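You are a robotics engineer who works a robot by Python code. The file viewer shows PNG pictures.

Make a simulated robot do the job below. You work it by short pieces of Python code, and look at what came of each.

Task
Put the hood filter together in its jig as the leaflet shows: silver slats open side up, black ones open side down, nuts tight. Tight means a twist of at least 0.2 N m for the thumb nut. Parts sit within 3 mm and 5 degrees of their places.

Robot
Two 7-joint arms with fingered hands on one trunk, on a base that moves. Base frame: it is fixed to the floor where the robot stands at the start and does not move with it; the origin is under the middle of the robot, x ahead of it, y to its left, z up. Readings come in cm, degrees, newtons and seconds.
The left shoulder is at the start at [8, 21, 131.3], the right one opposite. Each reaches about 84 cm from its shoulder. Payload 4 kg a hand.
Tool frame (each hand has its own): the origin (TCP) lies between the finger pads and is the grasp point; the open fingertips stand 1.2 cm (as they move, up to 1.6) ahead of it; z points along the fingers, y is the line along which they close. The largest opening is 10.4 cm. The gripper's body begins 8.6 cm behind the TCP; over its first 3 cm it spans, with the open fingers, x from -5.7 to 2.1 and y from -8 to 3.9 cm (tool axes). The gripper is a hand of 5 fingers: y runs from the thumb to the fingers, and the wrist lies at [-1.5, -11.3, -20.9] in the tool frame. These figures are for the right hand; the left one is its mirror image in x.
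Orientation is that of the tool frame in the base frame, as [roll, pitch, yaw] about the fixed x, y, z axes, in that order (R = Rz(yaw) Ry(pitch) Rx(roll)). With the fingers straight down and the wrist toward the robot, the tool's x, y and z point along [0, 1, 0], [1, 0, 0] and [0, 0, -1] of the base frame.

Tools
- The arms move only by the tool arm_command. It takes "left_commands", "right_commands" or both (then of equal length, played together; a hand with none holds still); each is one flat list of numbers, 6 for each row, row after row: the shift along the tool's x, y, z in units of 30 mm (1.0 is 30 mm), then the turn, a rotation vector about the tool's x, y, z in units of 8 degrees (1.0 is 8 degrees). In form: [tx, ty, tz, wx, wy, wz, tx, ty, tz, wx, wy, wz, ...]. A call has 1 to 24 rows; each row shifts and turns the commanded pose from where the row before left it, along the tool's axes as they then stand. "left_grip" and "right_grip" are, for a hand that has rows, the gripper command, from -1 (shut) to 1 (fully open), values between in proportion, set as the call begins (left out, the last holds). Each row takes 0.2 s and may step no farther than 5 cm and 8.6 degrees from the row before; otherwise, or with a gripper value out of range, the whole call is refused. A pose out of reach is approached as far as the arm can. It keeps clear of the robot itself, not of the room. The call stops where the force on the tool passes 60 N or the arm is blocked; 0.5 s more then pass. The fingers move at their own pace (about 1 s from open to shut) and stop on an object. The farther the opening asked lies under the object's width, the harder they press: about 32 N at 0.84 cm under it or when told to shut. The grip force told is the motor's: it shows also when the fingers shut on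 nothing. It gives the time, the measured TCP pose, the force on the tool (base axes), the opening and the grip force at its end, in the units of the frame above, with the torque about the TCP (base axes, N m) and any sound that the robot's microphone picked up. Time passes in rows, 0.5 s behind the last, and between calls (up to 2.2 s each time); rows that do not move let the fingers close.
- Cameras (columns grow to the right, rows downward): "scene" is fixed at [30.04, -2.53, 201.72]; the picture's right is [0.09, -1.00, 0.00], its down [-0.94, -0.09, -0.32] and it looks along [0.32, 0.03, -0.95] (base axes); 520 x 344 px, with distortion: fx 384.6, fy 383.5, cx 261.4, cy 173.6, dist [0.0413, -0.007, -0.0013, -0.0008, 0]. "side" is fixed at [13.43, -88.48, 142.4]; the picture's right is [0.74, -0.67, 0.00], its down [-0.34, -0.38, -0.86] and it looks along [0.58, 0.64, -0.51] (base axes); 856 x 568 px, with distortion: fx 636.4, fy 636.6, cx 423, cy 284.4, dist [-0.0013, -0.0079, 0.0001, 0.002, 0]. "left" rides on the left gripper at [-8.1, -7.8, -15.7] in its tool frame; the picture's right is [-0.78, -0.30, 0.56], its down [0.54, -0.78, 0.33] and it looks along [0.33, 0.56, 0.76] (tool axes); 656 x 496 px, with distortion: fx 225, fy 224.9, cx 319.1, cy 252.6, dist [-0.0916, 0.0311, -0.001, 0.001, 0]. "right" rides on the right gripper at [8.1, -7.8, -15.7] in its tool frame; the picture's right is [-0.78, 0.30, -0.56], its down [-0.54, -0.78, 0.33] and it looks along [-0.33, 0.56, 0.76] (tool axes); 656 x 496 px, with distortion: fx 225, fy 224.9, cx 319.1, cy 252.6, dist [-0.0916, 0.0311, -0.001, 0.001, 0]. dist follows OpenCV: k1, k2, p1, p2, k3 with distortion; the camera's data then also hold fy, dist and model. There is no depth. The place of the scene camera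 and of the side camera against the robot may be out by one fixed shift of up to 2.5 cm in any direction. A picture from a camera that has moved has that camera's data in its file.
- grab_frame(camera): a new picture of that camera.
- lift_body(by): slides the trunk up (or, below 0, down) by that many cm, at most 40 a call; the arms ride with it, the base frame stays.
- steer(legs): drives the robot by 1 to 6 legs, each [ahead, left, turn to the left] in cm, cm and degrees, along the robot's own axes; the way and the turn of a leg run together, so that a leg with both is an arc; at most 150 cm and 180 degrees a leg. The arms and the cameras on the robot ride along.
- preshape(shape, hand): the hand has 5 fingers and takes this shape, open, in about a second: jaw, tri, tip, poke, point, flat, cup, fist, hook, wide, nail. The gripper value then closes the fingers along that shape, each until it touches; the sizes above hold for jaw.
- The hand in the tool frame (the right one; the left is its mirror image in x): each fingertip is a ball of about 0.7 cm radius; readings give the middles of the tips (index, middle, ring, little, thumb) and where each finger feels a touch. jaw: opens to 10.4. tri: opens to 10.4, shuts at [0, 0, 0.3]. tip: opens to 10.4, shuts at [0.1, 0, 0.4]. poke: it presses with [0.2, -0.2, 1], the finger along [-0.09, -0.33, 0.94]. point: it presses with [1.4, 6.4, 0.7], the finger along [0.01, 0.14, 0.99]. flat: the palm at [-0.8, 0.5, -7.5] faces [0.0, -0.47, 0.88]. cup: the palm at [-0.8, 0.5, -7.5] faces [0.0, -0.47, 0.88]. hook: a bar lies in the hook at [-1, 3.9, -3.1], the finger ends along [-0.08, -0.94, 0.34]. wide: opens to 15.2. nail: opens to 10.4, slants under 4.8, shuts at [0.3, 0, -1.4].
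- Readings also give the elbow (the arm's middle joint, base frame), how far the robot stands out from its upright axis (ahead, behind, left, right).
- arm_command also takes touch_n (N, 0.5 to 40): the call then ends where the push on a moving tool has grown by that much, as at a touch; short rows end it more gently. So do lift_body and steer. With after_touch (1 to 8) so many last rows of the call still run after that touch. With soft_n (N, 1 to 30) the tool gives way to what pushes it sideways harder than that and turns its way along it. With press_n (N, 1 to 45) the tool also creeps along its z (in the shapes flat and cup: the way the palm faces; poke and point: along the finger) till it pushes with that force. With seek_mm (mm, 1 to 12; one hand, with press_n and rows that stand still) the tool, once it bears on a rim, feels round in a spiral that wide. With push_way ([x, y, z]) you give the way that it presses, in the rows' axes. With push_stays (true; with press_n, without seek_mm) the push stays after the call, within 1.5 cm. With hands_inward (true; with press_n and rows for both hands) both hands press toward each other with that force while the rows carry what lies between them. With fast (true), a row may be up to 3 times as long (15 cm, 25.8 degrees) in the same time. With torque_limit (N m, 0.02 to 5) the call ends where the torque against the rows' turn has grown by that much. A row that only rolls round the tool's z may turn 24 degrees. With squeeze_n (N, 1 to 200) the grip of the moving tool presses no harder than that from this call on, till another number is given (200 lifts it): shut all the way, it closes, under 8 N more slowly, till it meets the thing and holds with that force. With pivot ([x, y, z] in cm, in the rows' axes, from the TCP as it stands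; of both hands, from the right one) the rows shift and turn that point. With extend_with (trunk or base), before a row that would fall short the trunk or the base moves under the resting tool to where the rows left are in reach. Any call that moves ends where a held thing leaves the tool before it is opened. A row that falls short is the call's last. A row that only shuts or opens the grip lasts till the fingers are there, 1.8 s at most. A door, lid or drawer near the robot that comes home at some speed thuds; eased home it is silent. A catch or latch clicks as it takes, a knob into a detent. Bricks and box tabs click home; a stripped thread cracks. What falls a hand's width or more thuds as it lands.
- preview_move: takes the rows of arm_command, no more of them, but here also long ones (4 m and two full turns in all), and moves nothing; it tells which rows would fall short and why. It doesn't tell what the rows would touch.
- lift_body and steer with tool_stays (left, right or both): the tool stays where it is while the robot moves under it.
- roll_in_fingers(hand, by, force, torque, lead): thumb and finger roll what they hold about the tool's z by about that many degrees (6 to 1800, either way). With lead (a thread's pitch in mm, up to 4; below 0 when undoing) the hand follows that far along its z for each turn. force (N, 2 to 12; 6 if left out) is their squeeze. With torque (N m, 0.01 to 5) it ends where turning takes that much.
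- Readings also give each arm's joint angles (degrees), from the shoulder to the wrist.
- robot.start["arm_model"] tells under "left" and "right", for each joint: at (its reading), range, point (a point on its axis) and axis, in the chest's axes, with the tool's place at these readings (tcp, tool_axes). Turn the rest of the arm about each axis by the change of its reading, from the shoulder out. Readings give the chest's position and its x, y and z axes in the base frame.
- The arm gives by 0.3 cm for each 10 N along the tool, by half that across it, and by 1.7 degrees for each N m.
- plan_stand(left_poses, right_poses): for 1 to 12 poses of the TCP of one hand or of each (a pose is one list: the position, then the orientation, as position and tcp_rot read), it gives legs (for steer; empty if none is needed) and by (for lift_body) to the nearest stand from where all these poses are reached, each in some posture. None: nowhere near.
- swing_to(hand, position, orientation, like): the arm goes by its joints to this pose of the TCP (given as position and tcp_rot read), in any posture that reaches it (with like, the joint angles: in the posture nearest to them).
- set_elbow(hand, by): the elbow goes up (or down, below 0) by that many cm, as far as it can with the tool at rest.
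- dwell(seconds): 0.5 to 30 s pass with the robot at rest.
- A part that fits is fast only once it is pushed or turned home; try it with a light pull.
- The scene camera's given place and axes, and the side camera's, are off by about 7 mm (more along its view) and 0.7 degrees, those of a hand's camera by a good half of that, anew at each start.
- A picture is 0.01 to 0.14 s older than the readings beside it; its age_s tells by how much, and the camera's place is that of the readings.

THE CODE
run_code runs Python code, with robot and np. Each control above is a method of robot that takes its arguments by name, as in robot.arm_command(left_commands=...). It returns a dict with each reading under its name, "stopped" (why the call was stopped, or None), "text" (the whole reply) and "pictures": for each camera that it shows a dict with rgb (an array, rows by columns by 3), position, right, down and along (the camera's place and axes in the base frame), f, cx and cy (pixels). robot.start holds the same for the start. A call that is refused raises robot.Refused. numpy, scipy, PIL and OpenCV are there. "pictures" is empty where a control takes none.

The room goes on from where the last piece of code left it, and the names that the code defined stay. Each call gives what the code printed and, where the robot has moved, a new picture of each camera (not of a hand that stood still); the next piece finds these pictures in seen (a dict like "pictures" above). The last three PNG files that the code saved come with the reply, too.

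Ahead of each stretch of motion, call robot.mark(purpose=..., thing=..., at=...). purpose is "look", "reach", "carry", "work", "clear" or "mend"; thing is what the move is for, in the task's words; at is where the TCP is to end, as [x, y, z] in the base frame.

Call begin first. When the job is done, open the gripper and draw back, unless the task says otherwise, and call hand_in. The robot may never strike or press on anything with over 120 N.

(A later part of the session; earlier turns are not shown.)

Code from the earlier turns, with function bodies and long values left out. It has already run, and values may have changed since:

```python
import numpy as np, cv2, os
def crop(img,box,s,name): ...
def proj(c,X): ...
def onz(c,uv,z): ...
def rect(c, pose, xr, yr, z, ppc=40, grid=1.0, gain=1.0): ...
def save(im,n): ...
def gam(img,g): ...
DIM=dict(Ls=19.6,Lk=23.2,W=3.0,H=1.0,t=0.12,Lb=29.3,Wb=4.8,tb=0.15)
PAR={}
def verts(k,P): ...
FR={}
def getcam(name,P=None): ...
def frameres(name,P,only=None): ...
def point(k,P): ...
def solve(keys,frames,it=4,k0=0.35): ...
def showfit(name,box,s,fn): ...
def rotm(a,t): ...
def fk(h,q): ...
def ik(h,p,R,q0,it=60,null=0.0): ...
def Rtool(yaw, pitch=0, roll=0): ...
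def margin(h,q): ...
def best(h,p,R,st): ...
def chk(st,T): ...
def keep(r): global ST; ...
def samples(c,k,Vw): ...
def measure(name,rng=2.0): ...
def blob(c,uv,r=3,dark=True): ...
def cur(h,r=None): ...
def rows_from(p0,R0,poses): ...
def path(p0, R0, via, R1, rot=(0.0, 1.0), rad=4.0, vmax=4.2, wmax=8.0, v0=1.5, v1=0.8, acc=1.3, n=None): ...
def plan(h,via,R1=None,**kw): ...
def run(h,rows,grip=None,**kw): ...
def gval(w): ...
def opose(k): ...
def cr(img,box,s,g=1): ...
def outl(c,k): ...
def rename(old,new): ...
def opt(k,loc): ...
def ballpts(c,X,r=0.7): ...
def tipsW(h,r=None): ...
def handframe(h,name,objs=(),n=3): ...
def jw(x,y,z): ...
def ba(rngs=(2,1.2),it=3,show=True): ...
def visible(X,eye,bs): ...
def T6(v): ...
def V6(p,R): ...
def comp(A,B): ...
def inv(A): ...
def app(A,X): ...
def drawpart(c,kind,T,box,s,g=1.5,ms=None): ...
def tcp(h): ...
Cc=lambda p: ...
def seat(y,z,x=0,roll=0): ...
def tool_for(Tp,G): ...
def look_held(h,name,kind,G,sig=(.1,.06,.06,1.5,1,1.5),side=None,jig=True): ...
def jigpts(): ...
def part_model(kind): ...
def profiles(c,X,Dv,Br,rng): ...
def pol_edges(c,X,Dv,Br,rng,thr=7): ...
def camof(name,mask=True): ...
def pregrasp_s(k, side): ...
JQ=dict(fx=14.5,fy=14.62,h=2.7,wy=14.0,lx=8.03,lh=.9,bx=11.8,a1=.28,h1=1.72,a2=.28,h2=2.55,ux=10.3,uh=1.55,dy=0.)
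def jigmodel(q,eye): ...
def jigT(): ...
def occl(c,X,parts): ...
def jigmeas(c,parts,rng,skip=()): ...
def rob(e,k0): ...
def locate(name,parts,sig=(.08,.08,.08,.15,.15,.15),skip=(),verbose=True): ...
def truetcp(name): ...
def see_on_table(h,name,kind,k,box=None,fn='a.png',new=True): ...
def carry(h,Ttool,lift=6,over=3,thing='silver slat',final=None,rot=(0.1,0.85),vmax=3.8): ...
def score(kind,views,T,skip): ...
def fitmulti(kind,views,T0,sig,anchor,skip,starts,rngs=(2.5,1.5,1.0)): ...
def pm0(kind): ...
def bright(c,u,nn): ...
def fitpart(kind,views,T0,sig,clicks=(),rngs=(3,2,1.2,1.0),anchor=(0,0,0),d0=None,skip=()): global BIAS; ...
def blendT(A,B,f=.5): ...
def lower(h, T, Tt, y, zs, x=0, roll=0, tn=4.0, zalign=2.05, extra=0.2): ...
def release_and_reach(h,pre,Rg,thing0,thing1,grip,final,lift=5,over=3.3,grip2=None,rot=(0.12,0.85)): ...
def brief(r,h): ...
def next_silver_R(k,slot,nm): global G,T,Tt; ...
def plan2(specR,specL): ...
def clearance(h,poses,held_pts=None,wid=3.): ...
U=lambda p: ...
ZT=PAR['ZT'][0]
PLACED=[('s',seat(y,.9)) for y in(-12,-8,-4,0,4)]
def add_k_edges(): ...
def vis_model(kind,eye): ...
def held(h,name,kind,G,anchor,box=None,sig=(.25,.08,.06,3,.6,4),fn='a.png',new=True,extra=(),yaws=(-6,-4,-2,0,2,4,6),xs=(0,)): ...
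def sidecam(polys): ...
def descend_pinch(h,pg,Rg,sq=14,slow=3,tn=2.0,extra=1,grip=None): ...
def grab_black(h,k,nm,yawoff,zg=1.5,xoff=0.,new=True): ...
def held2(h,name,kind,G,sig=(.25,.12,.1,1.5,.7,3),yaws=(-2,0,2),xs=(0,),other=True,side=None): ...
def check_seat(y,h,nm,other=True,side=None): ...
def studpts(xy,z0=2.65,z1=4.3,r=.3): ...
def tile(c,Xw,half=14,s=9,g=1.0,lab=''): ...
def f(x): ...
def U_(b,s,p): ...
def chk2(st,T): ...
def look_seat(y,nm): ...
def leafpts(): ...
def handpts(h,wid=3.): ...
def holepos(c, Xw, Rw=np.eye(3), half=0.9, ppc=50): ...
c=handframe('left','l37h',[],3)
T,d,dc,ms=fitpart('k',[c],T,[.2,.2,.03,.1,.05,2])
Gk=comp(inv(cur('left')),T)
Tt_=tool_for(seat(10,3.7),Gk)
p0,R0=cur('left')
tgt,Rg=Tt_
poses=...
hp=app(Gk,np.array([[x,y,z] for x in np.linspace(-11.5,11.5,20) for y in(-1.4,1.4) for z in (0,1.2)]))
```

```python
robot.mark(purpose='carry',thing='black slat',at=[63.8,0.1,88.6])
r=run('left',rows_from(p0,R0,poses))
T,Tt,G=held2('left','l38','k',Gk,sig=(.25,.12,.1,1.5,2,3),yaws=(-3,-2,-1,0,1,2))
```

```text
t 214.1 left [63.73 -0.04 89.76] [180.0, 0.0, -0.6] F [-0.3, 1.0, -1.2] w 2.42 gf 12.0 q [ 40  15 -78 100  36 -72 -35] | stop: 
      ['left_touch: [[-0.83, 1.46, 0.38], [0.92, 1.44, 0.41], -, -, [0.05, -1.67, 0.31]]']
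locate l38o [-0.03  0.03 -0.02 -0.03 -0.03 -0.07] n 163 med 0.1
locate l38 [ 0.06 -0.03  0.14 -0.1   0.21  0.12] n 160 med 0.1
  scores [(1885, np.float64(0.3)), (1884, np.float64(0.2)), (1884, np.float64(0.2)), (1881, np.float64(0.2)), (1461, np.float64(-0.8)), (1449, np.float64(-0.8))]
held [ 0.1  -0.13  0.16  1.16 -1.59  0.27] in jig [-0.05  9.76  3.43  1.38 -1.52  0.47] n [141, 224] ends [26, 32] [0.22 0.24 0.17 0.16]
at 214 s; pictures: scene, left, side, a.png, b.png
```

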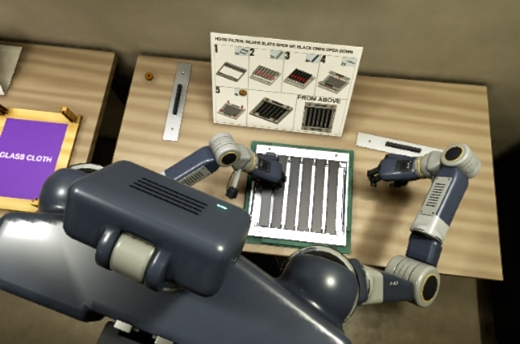

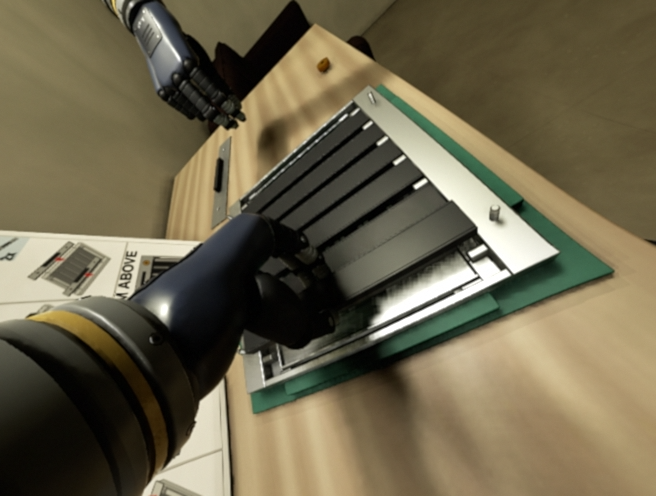

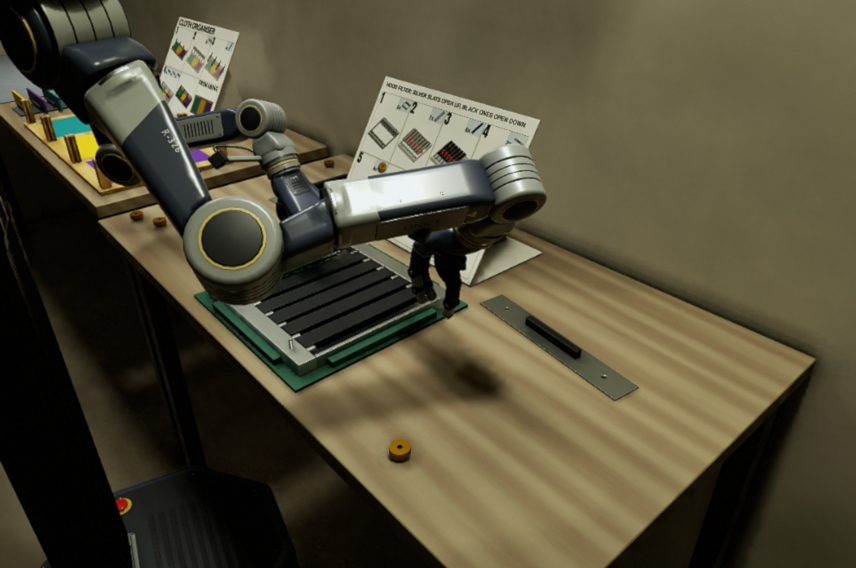

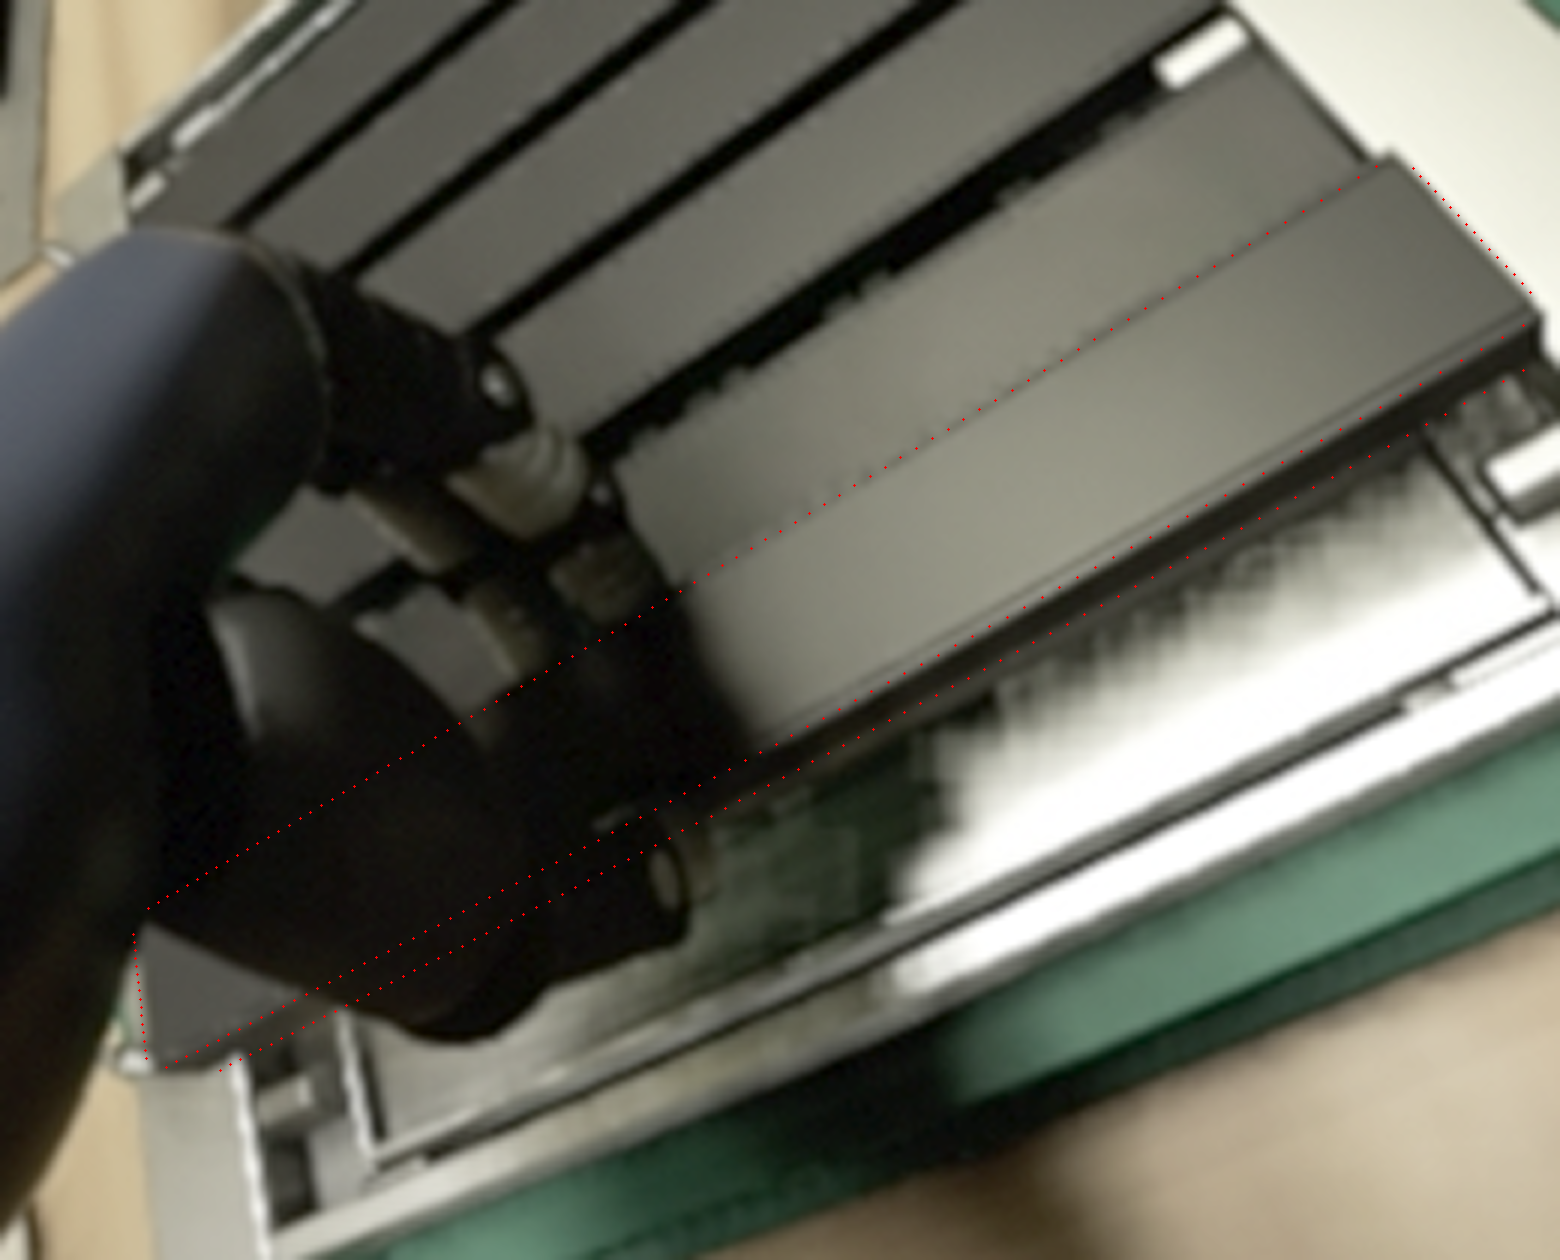

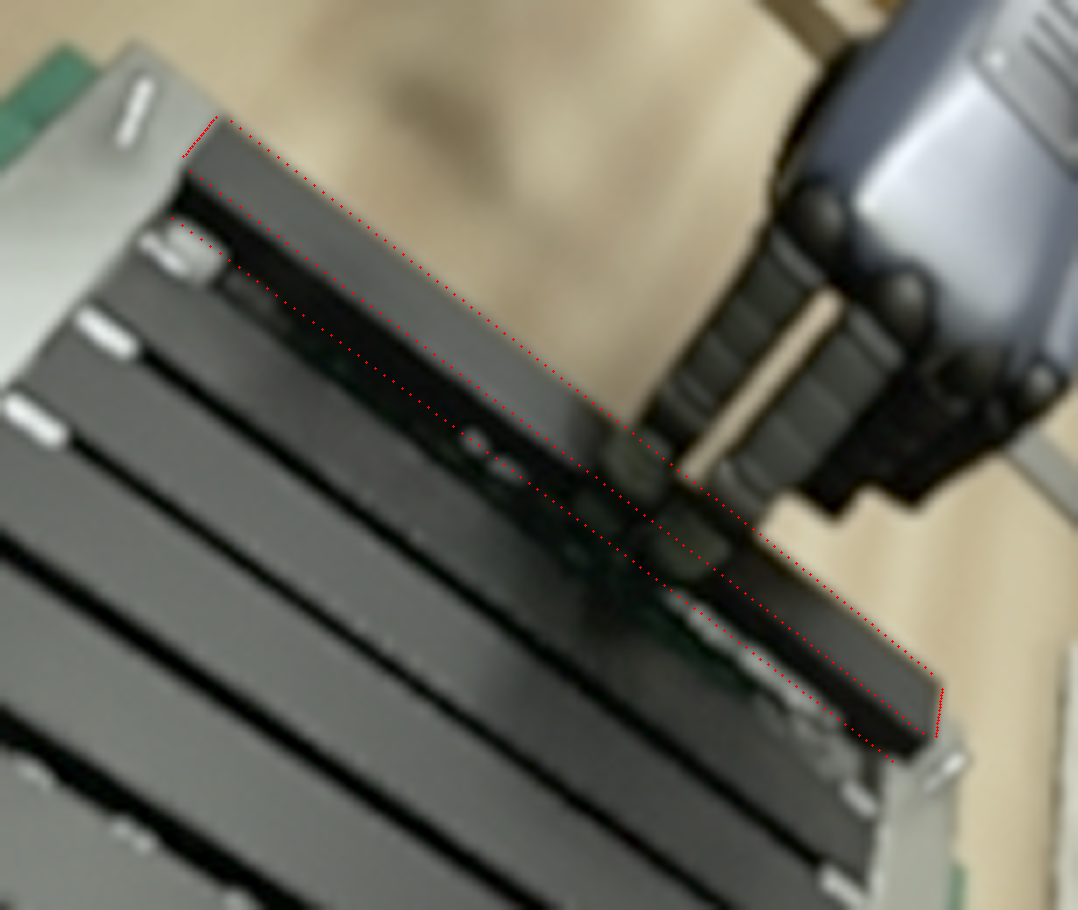

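```python
r=lower('left',T,Tt,10.03,2.36,x=-0.08,roll=1.4,tn=3,zalign=2.85,extra=0)
T,Tt,G=held2('left','l39','k',G,sig=(.15,.1,.06,.7,1,1.5),yaws=(-1,0,1))
print(ST['left_wrist_torque'])
```

```text
t 216.4 left [63.79  0.26 88.73] [180.0, 1.4, -1.1] F [-0.5, 0.3, -0.9] w 2.42 gf 12.2 q [ 41  15 -78  98  38 -72 -38] | stop: 
      ['left_touch: [[-0.79, 1.46, 0.53], [0.96, 1.4, 0.37], -, -, [0.0, -1.65, 0.31]]']
locate l39o [-0.03  0.03 -0.01 -0.04 -0.04 -0.07] n 180 med 0.11
locate l39 [ 0.03  0.08  0.06  0.03 -0.01  0.08] n 210 med 0.15
  scores [(1250, np.float64(0.2)), (926, np.float64(0.1)), (896, np.float64(0.9))]
held [-0.1   0.16 -0.14  0.21 -0.68  0.17] in jig [-0.03 10.29  2.39  1.35 -0.91  0.17] n [110, 148] ends [25, 32] [0.19 0.3  0.09 0.17]
[0.02, -0.04, -0.01]
at 216 s; pictures: scene, left, side, a.png, b.png
```

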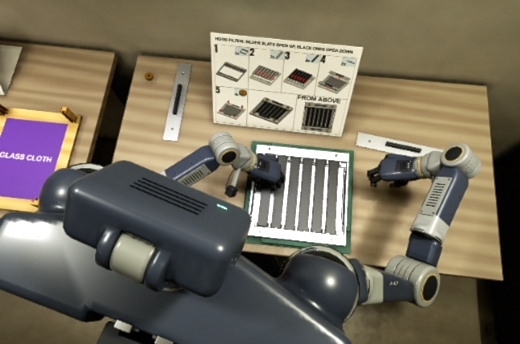

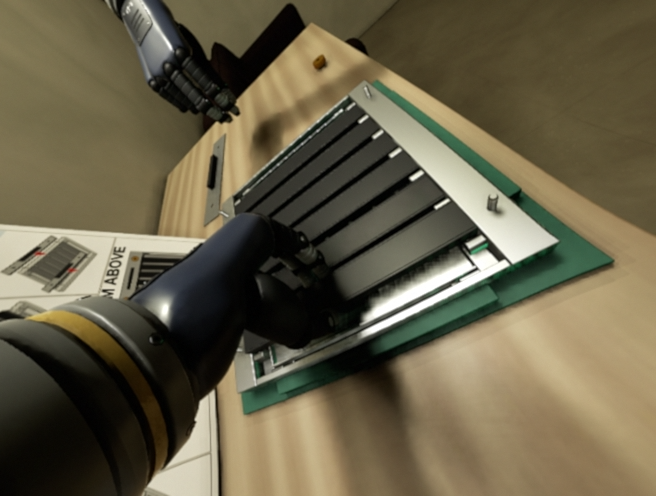

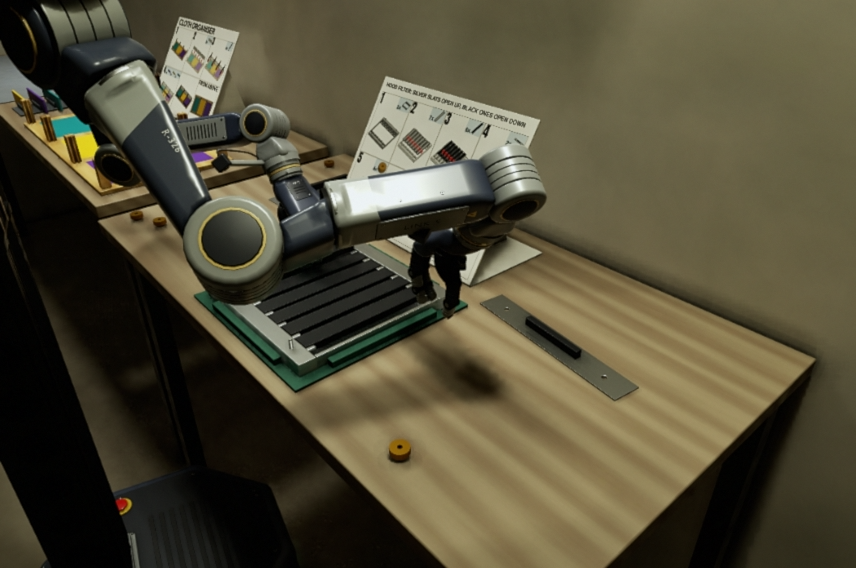

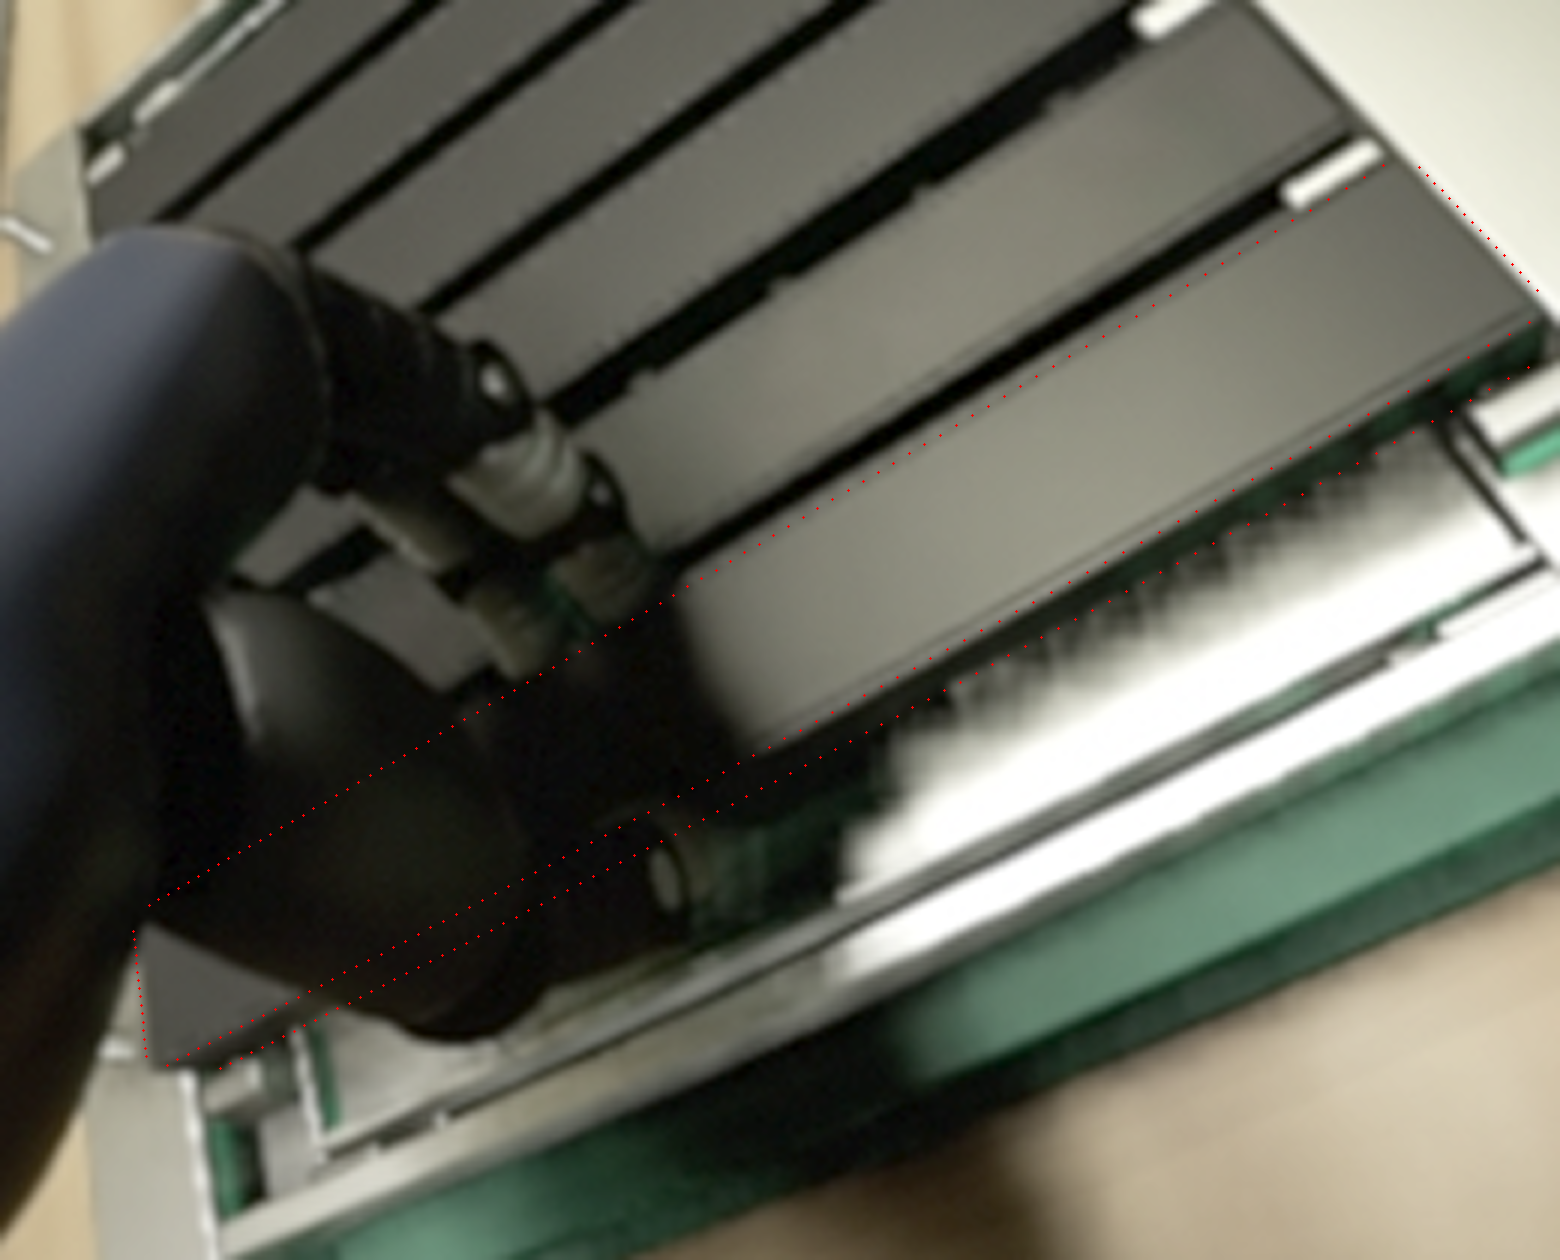

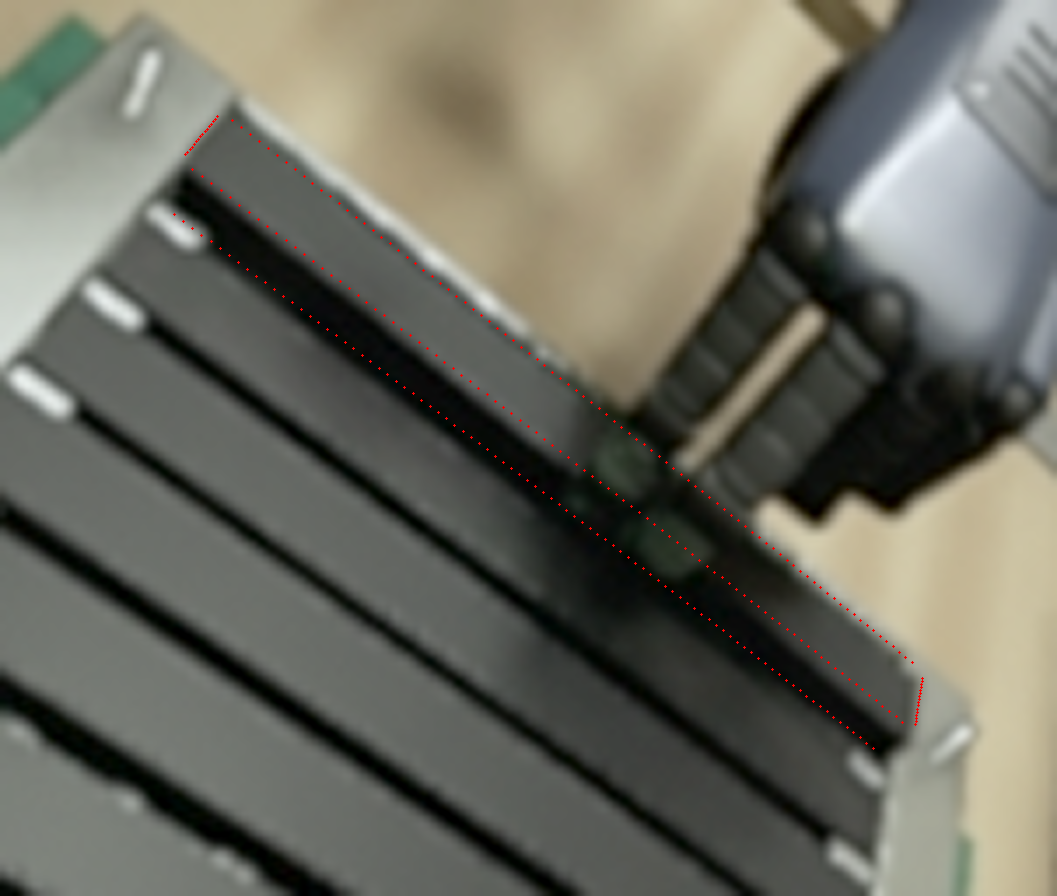

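```python
robot.mark(purpose='clear',thing='black slat',at=[63.8,0.2,88.7])
r=run('left',[0]*6,gval(3.3))
look_seat(10,'c40')
```

```text
t 217.5 left [63.77  0.27 88.77] [180.0, 1.4, -1.1] F [0.0, 0.9, 0.2] w 3.09 gf 0.1 q [ 41  15 -78  98  38 -72 -38] | stop: 
      ['left_mean force: [0.03, 0.34, -0.25]', 'left_touch: [[-0.53, 2.61, 1.14], [0.92, 2.58, 1.1], -, -, -]']
locate c40l [ 0.03  0.08  0.06  0.02 -0.01  0.09] n 218 med 0.15
locate c40r [-0.04  0.04 -0.02 -0.03 -0.02 -0.06] n 210 med 0.14
at 218 s; pictures: scene, left, side, a.png, b.png, c.png
```

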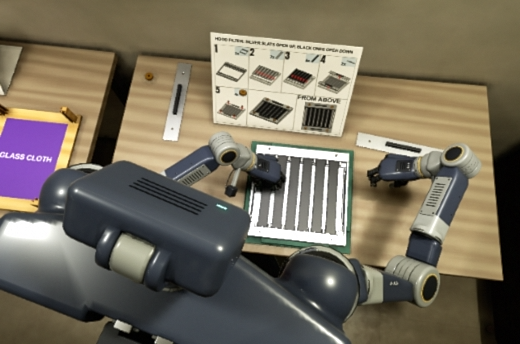

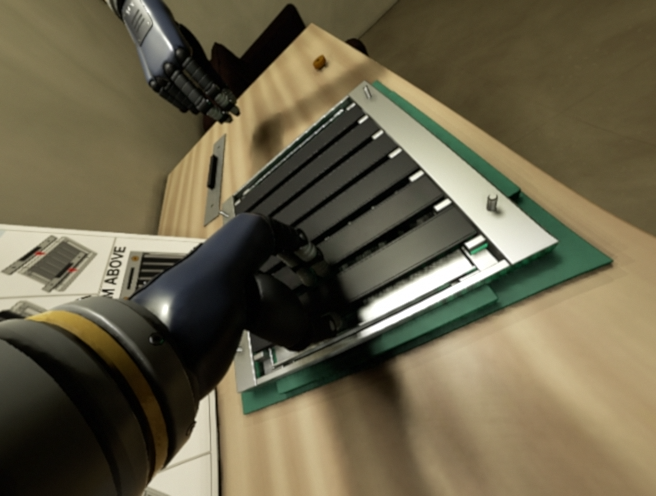

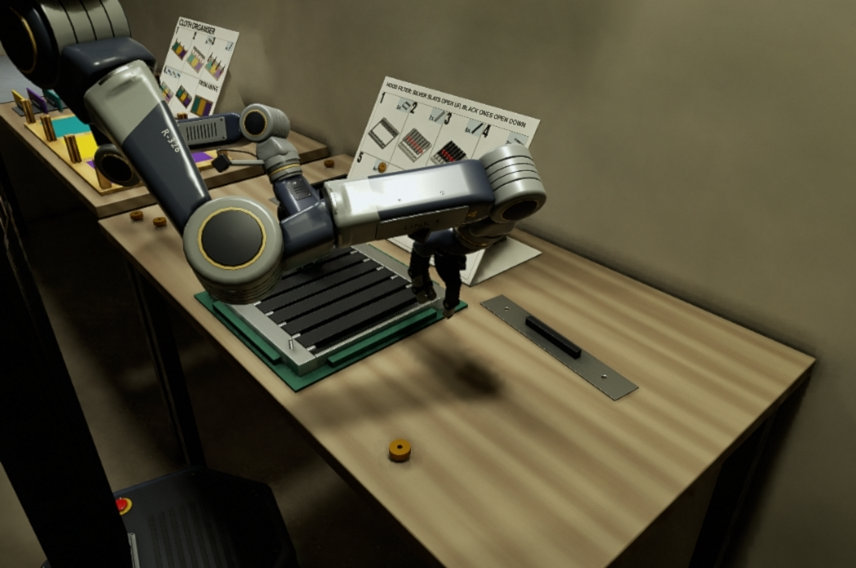

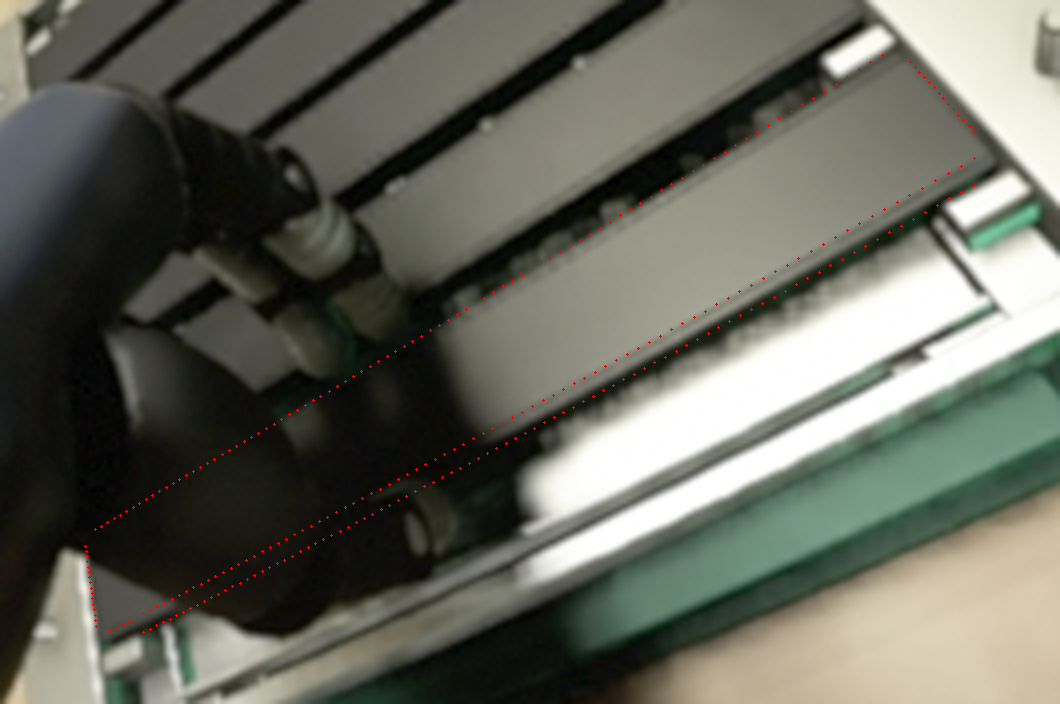

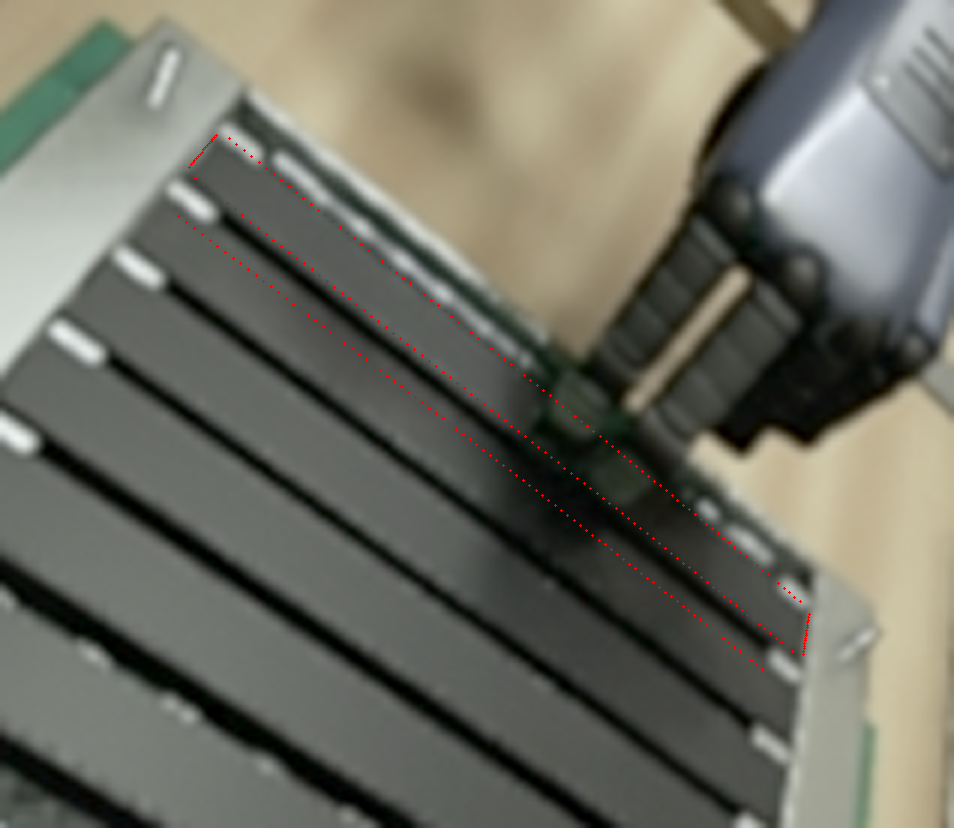

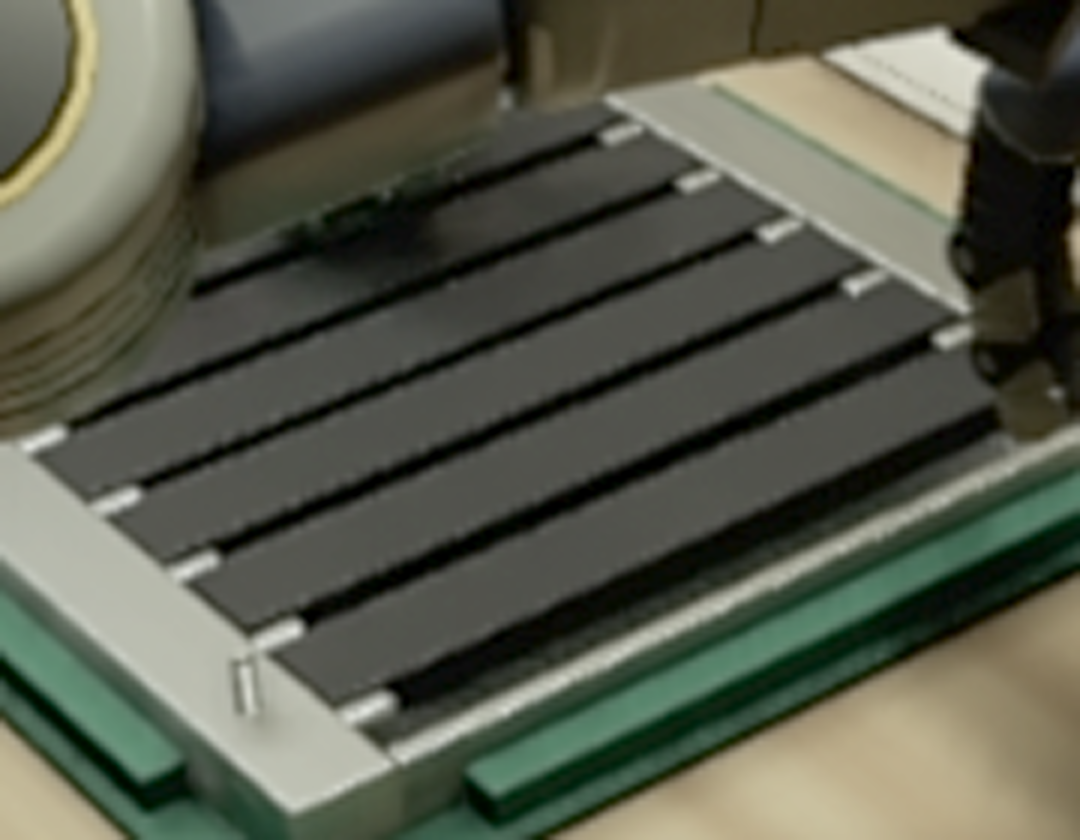

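```python
PLACED.append(('k',seat(10,1.48)))
print(JQ, DIM)
```

```text
{'fx': np.float64(14.504966822454925), 'fy': np.float64(14.658566696934479), 'h': np.float64(2.5446208059071562), 'wy': np.float64(14.10613803440276), 'lx': np.float64(8.030483965204473), 'lh': np.float64(0.8053104113690018), 'bx': np.float64(11.761665217217788), 'a1': np.float64(0.32888293462141466), 'h1': np.float64(1.8127331560303062), 'a2': np.float64(0.3521668896208984), 'h2': np.float64(2.436843970454072), 'ux': 10.3, 'uh': 1.55, 'dy': np.float64(0.03349192418725547)} {'Ls': 19.6, 'Lk': 23.2, 'W': 3.0, 'H': 1.0, 't': 0.12, 'Lb': 29.3, 'Wb': 4.8, 'tb': 0.15}
at 218 s; pictures: none, as the robot has not moved
```

```python
c=getcam('l37g')
hA,hB=np.array([102.12,32.42]),np.array([80.95,32.91]); cb=(hA+hB)/2; yb=np.degrees(np.arctan2(*(hA-hB)[::-1])); print(cb,yb)
PAR['bL']=np.array([*cb,yb])
p0,R0=cur('left'); pre=np.array([*cb,ZT+4.2])
poses=path(p0,R0,[p0+[0,0,6],np.array([74,29,94.]),pre+[0,0,3.3],pre],Rtool(yb),rot=(0.1,.6),rad=[4,10,3],v0=.7,v1=.7,vmax=4)
print(len(poses),clearance('left',poses))
rows=rows_from(p0,R0,poses); pv=robot.preview_move(left_commands=rows+[0,0,.9,0,0,0]);print(pv['text'][:100])
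if pv['text'].startswith('every'):
    robot.mark(purpose='reach',thing='bar',at=[float(cb[0]),float(cb[1]),86.55])
    r=run('left',rows)
    c=handframe('left','l41',[],4)
    save(rect(c,PAR['bL'],(-16,16),(-4,4),ZT+0.2,ppc=45,grid=1),'a.png')
    crop(gam(c['rgb'],1.3),(200,150,540,400),4,'b.png')
```

```text
[91.53 32.66] -1.3259291446817838
16 7.3
every row is in reach
left fingertips at the last pose, as now bent (base frame): [[90.8, 30.3, 86.0
t 221.7 left [91.75 32.38 89.02] [180.0, 0.2, -1.4] F [-0.1, -0.1, 0.0] w 3.19 gf 0.1 q [ 46  55 -52  38  78 -85 -98] | stop:
at 222 s; pictures: scene, left, side, a.png, b.png
```

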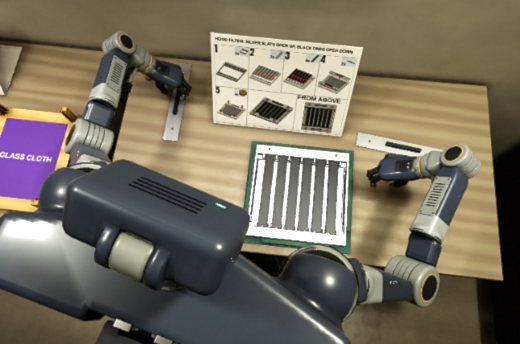

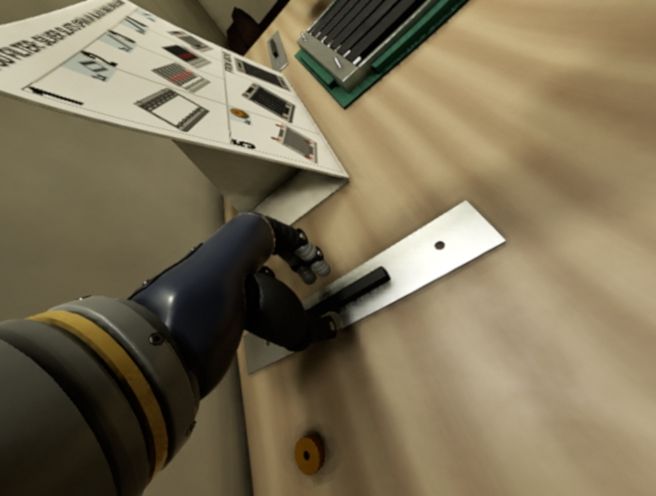

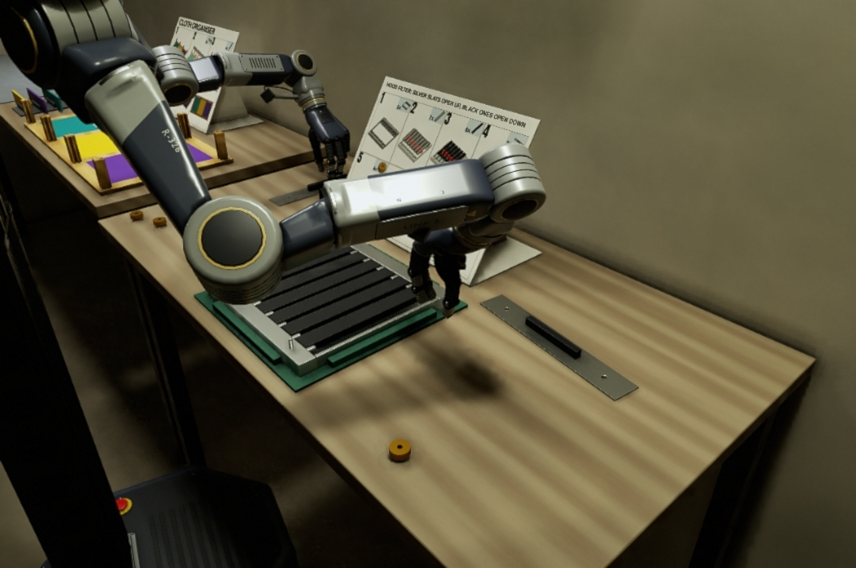

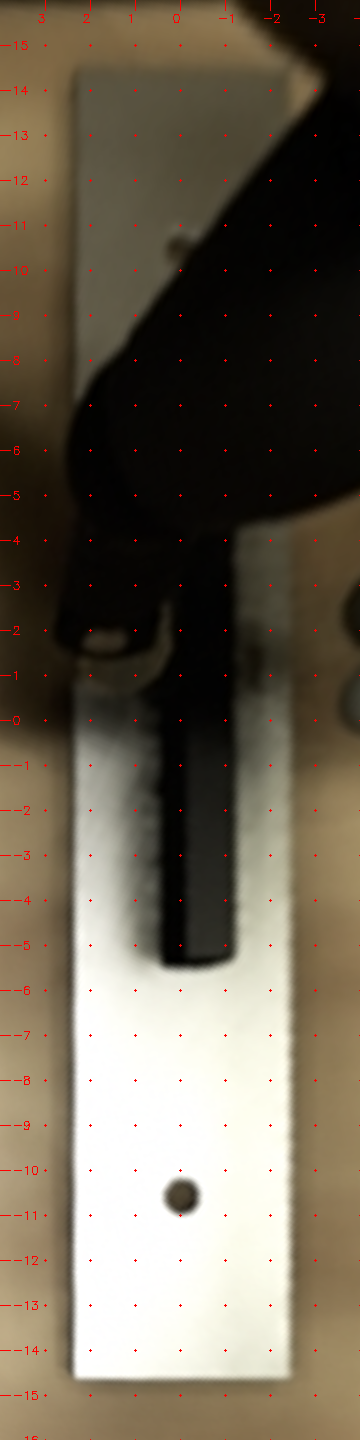

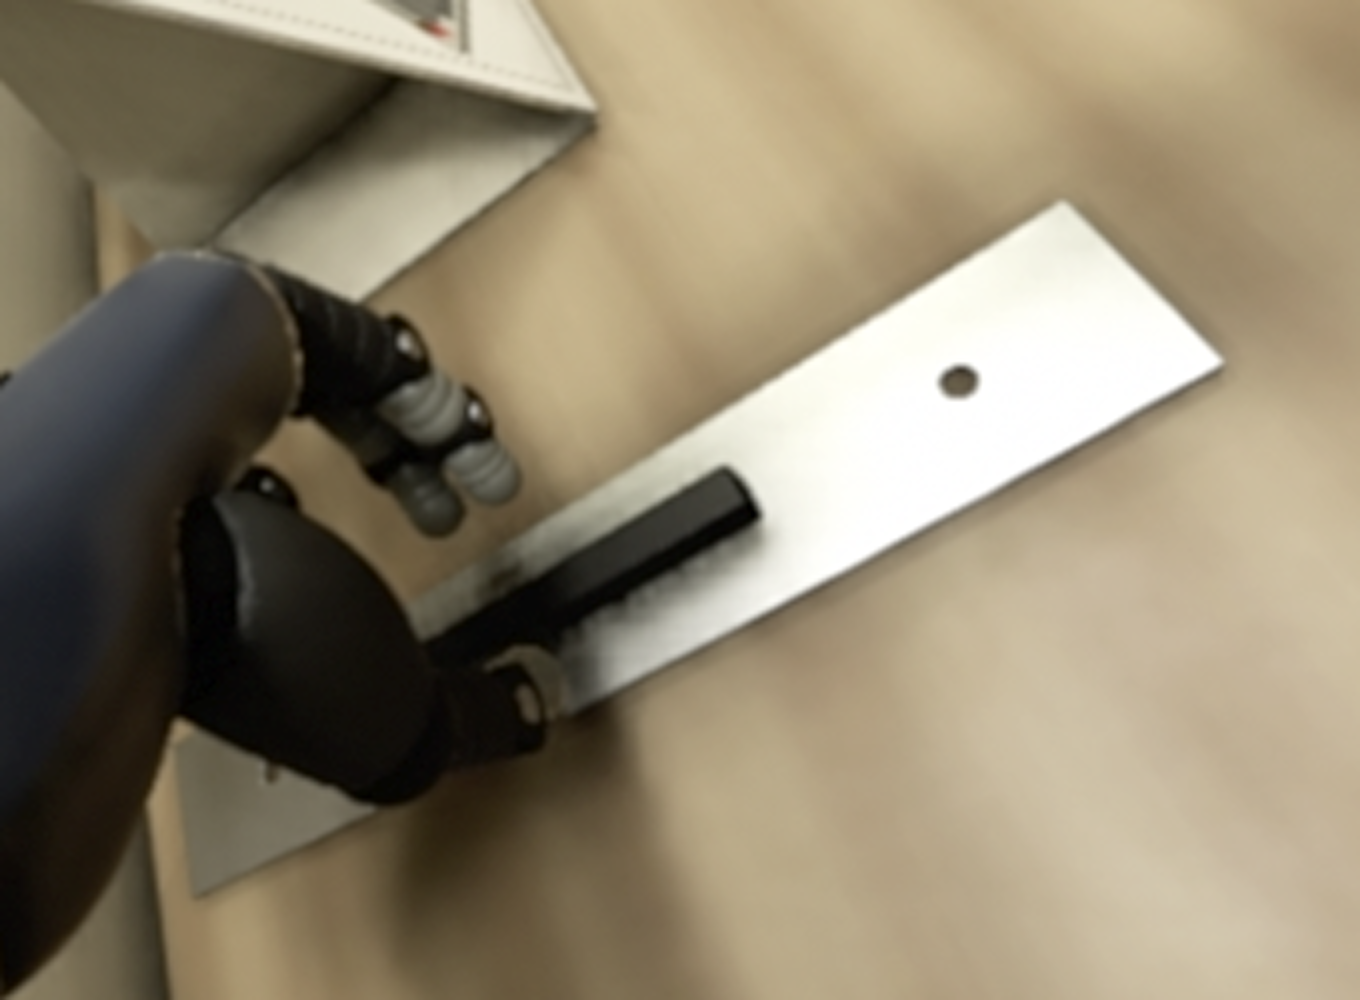

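```python
Tb=T6([*PAR['bL'][:2],ZT,0,0,PAR['bL'][2]])
pg=app(Tb,[-0.03,0,1.55])
ok=descend_pinch('left',pg,Rtool(PAR['bL'][2]),sq=20,extra=0,grip=gval(2.3))
print(ok,ST['left_fingertips'])
c=handframe('left','l41g',[],4)
save(rect(c,PAR['bL'],(-16,16),(-4,4),ZT+0.2,ppc=45,grid=1),'a.png')
crop(gam(c['rgb'],1.3),(200,150,540,400),4,'b.png')
```

```text
t 223.6 left [91.51 32.93 86.62] [-179.9, 0.0, -1.3] F [0.0, -0.6, 0.1] w 2.25 gf 0.0 q [  45   54  -51   34   78  -83 -101] | stop: 
t 225.1 left [91.53 32.93 86.62] [-179.9, 0.0, -1.3] F [-0.3, 0.0, 0.2] w 0.56 gf 19.7 q [  45   54  -51   34   78  -83 -101] | stop: 
      ['left_mean force: [0.12, -0.24, 0.17]', 'left_touch: [[-0.98, 0.51, 0.4], [0.91, 0.52, 0.31], -, -, [-0.01, -0.79, 0.28]]']
True [[-1.0, 0.87, 0.39], [0.83, 0.81, 0.43], [2.53, -0.72, -6.07], [3.55, -0.82, -6.55], [-0.02, -1.19, 0.24]]
at 225 s; pictures: scene, left, side, a.png, b.png
```

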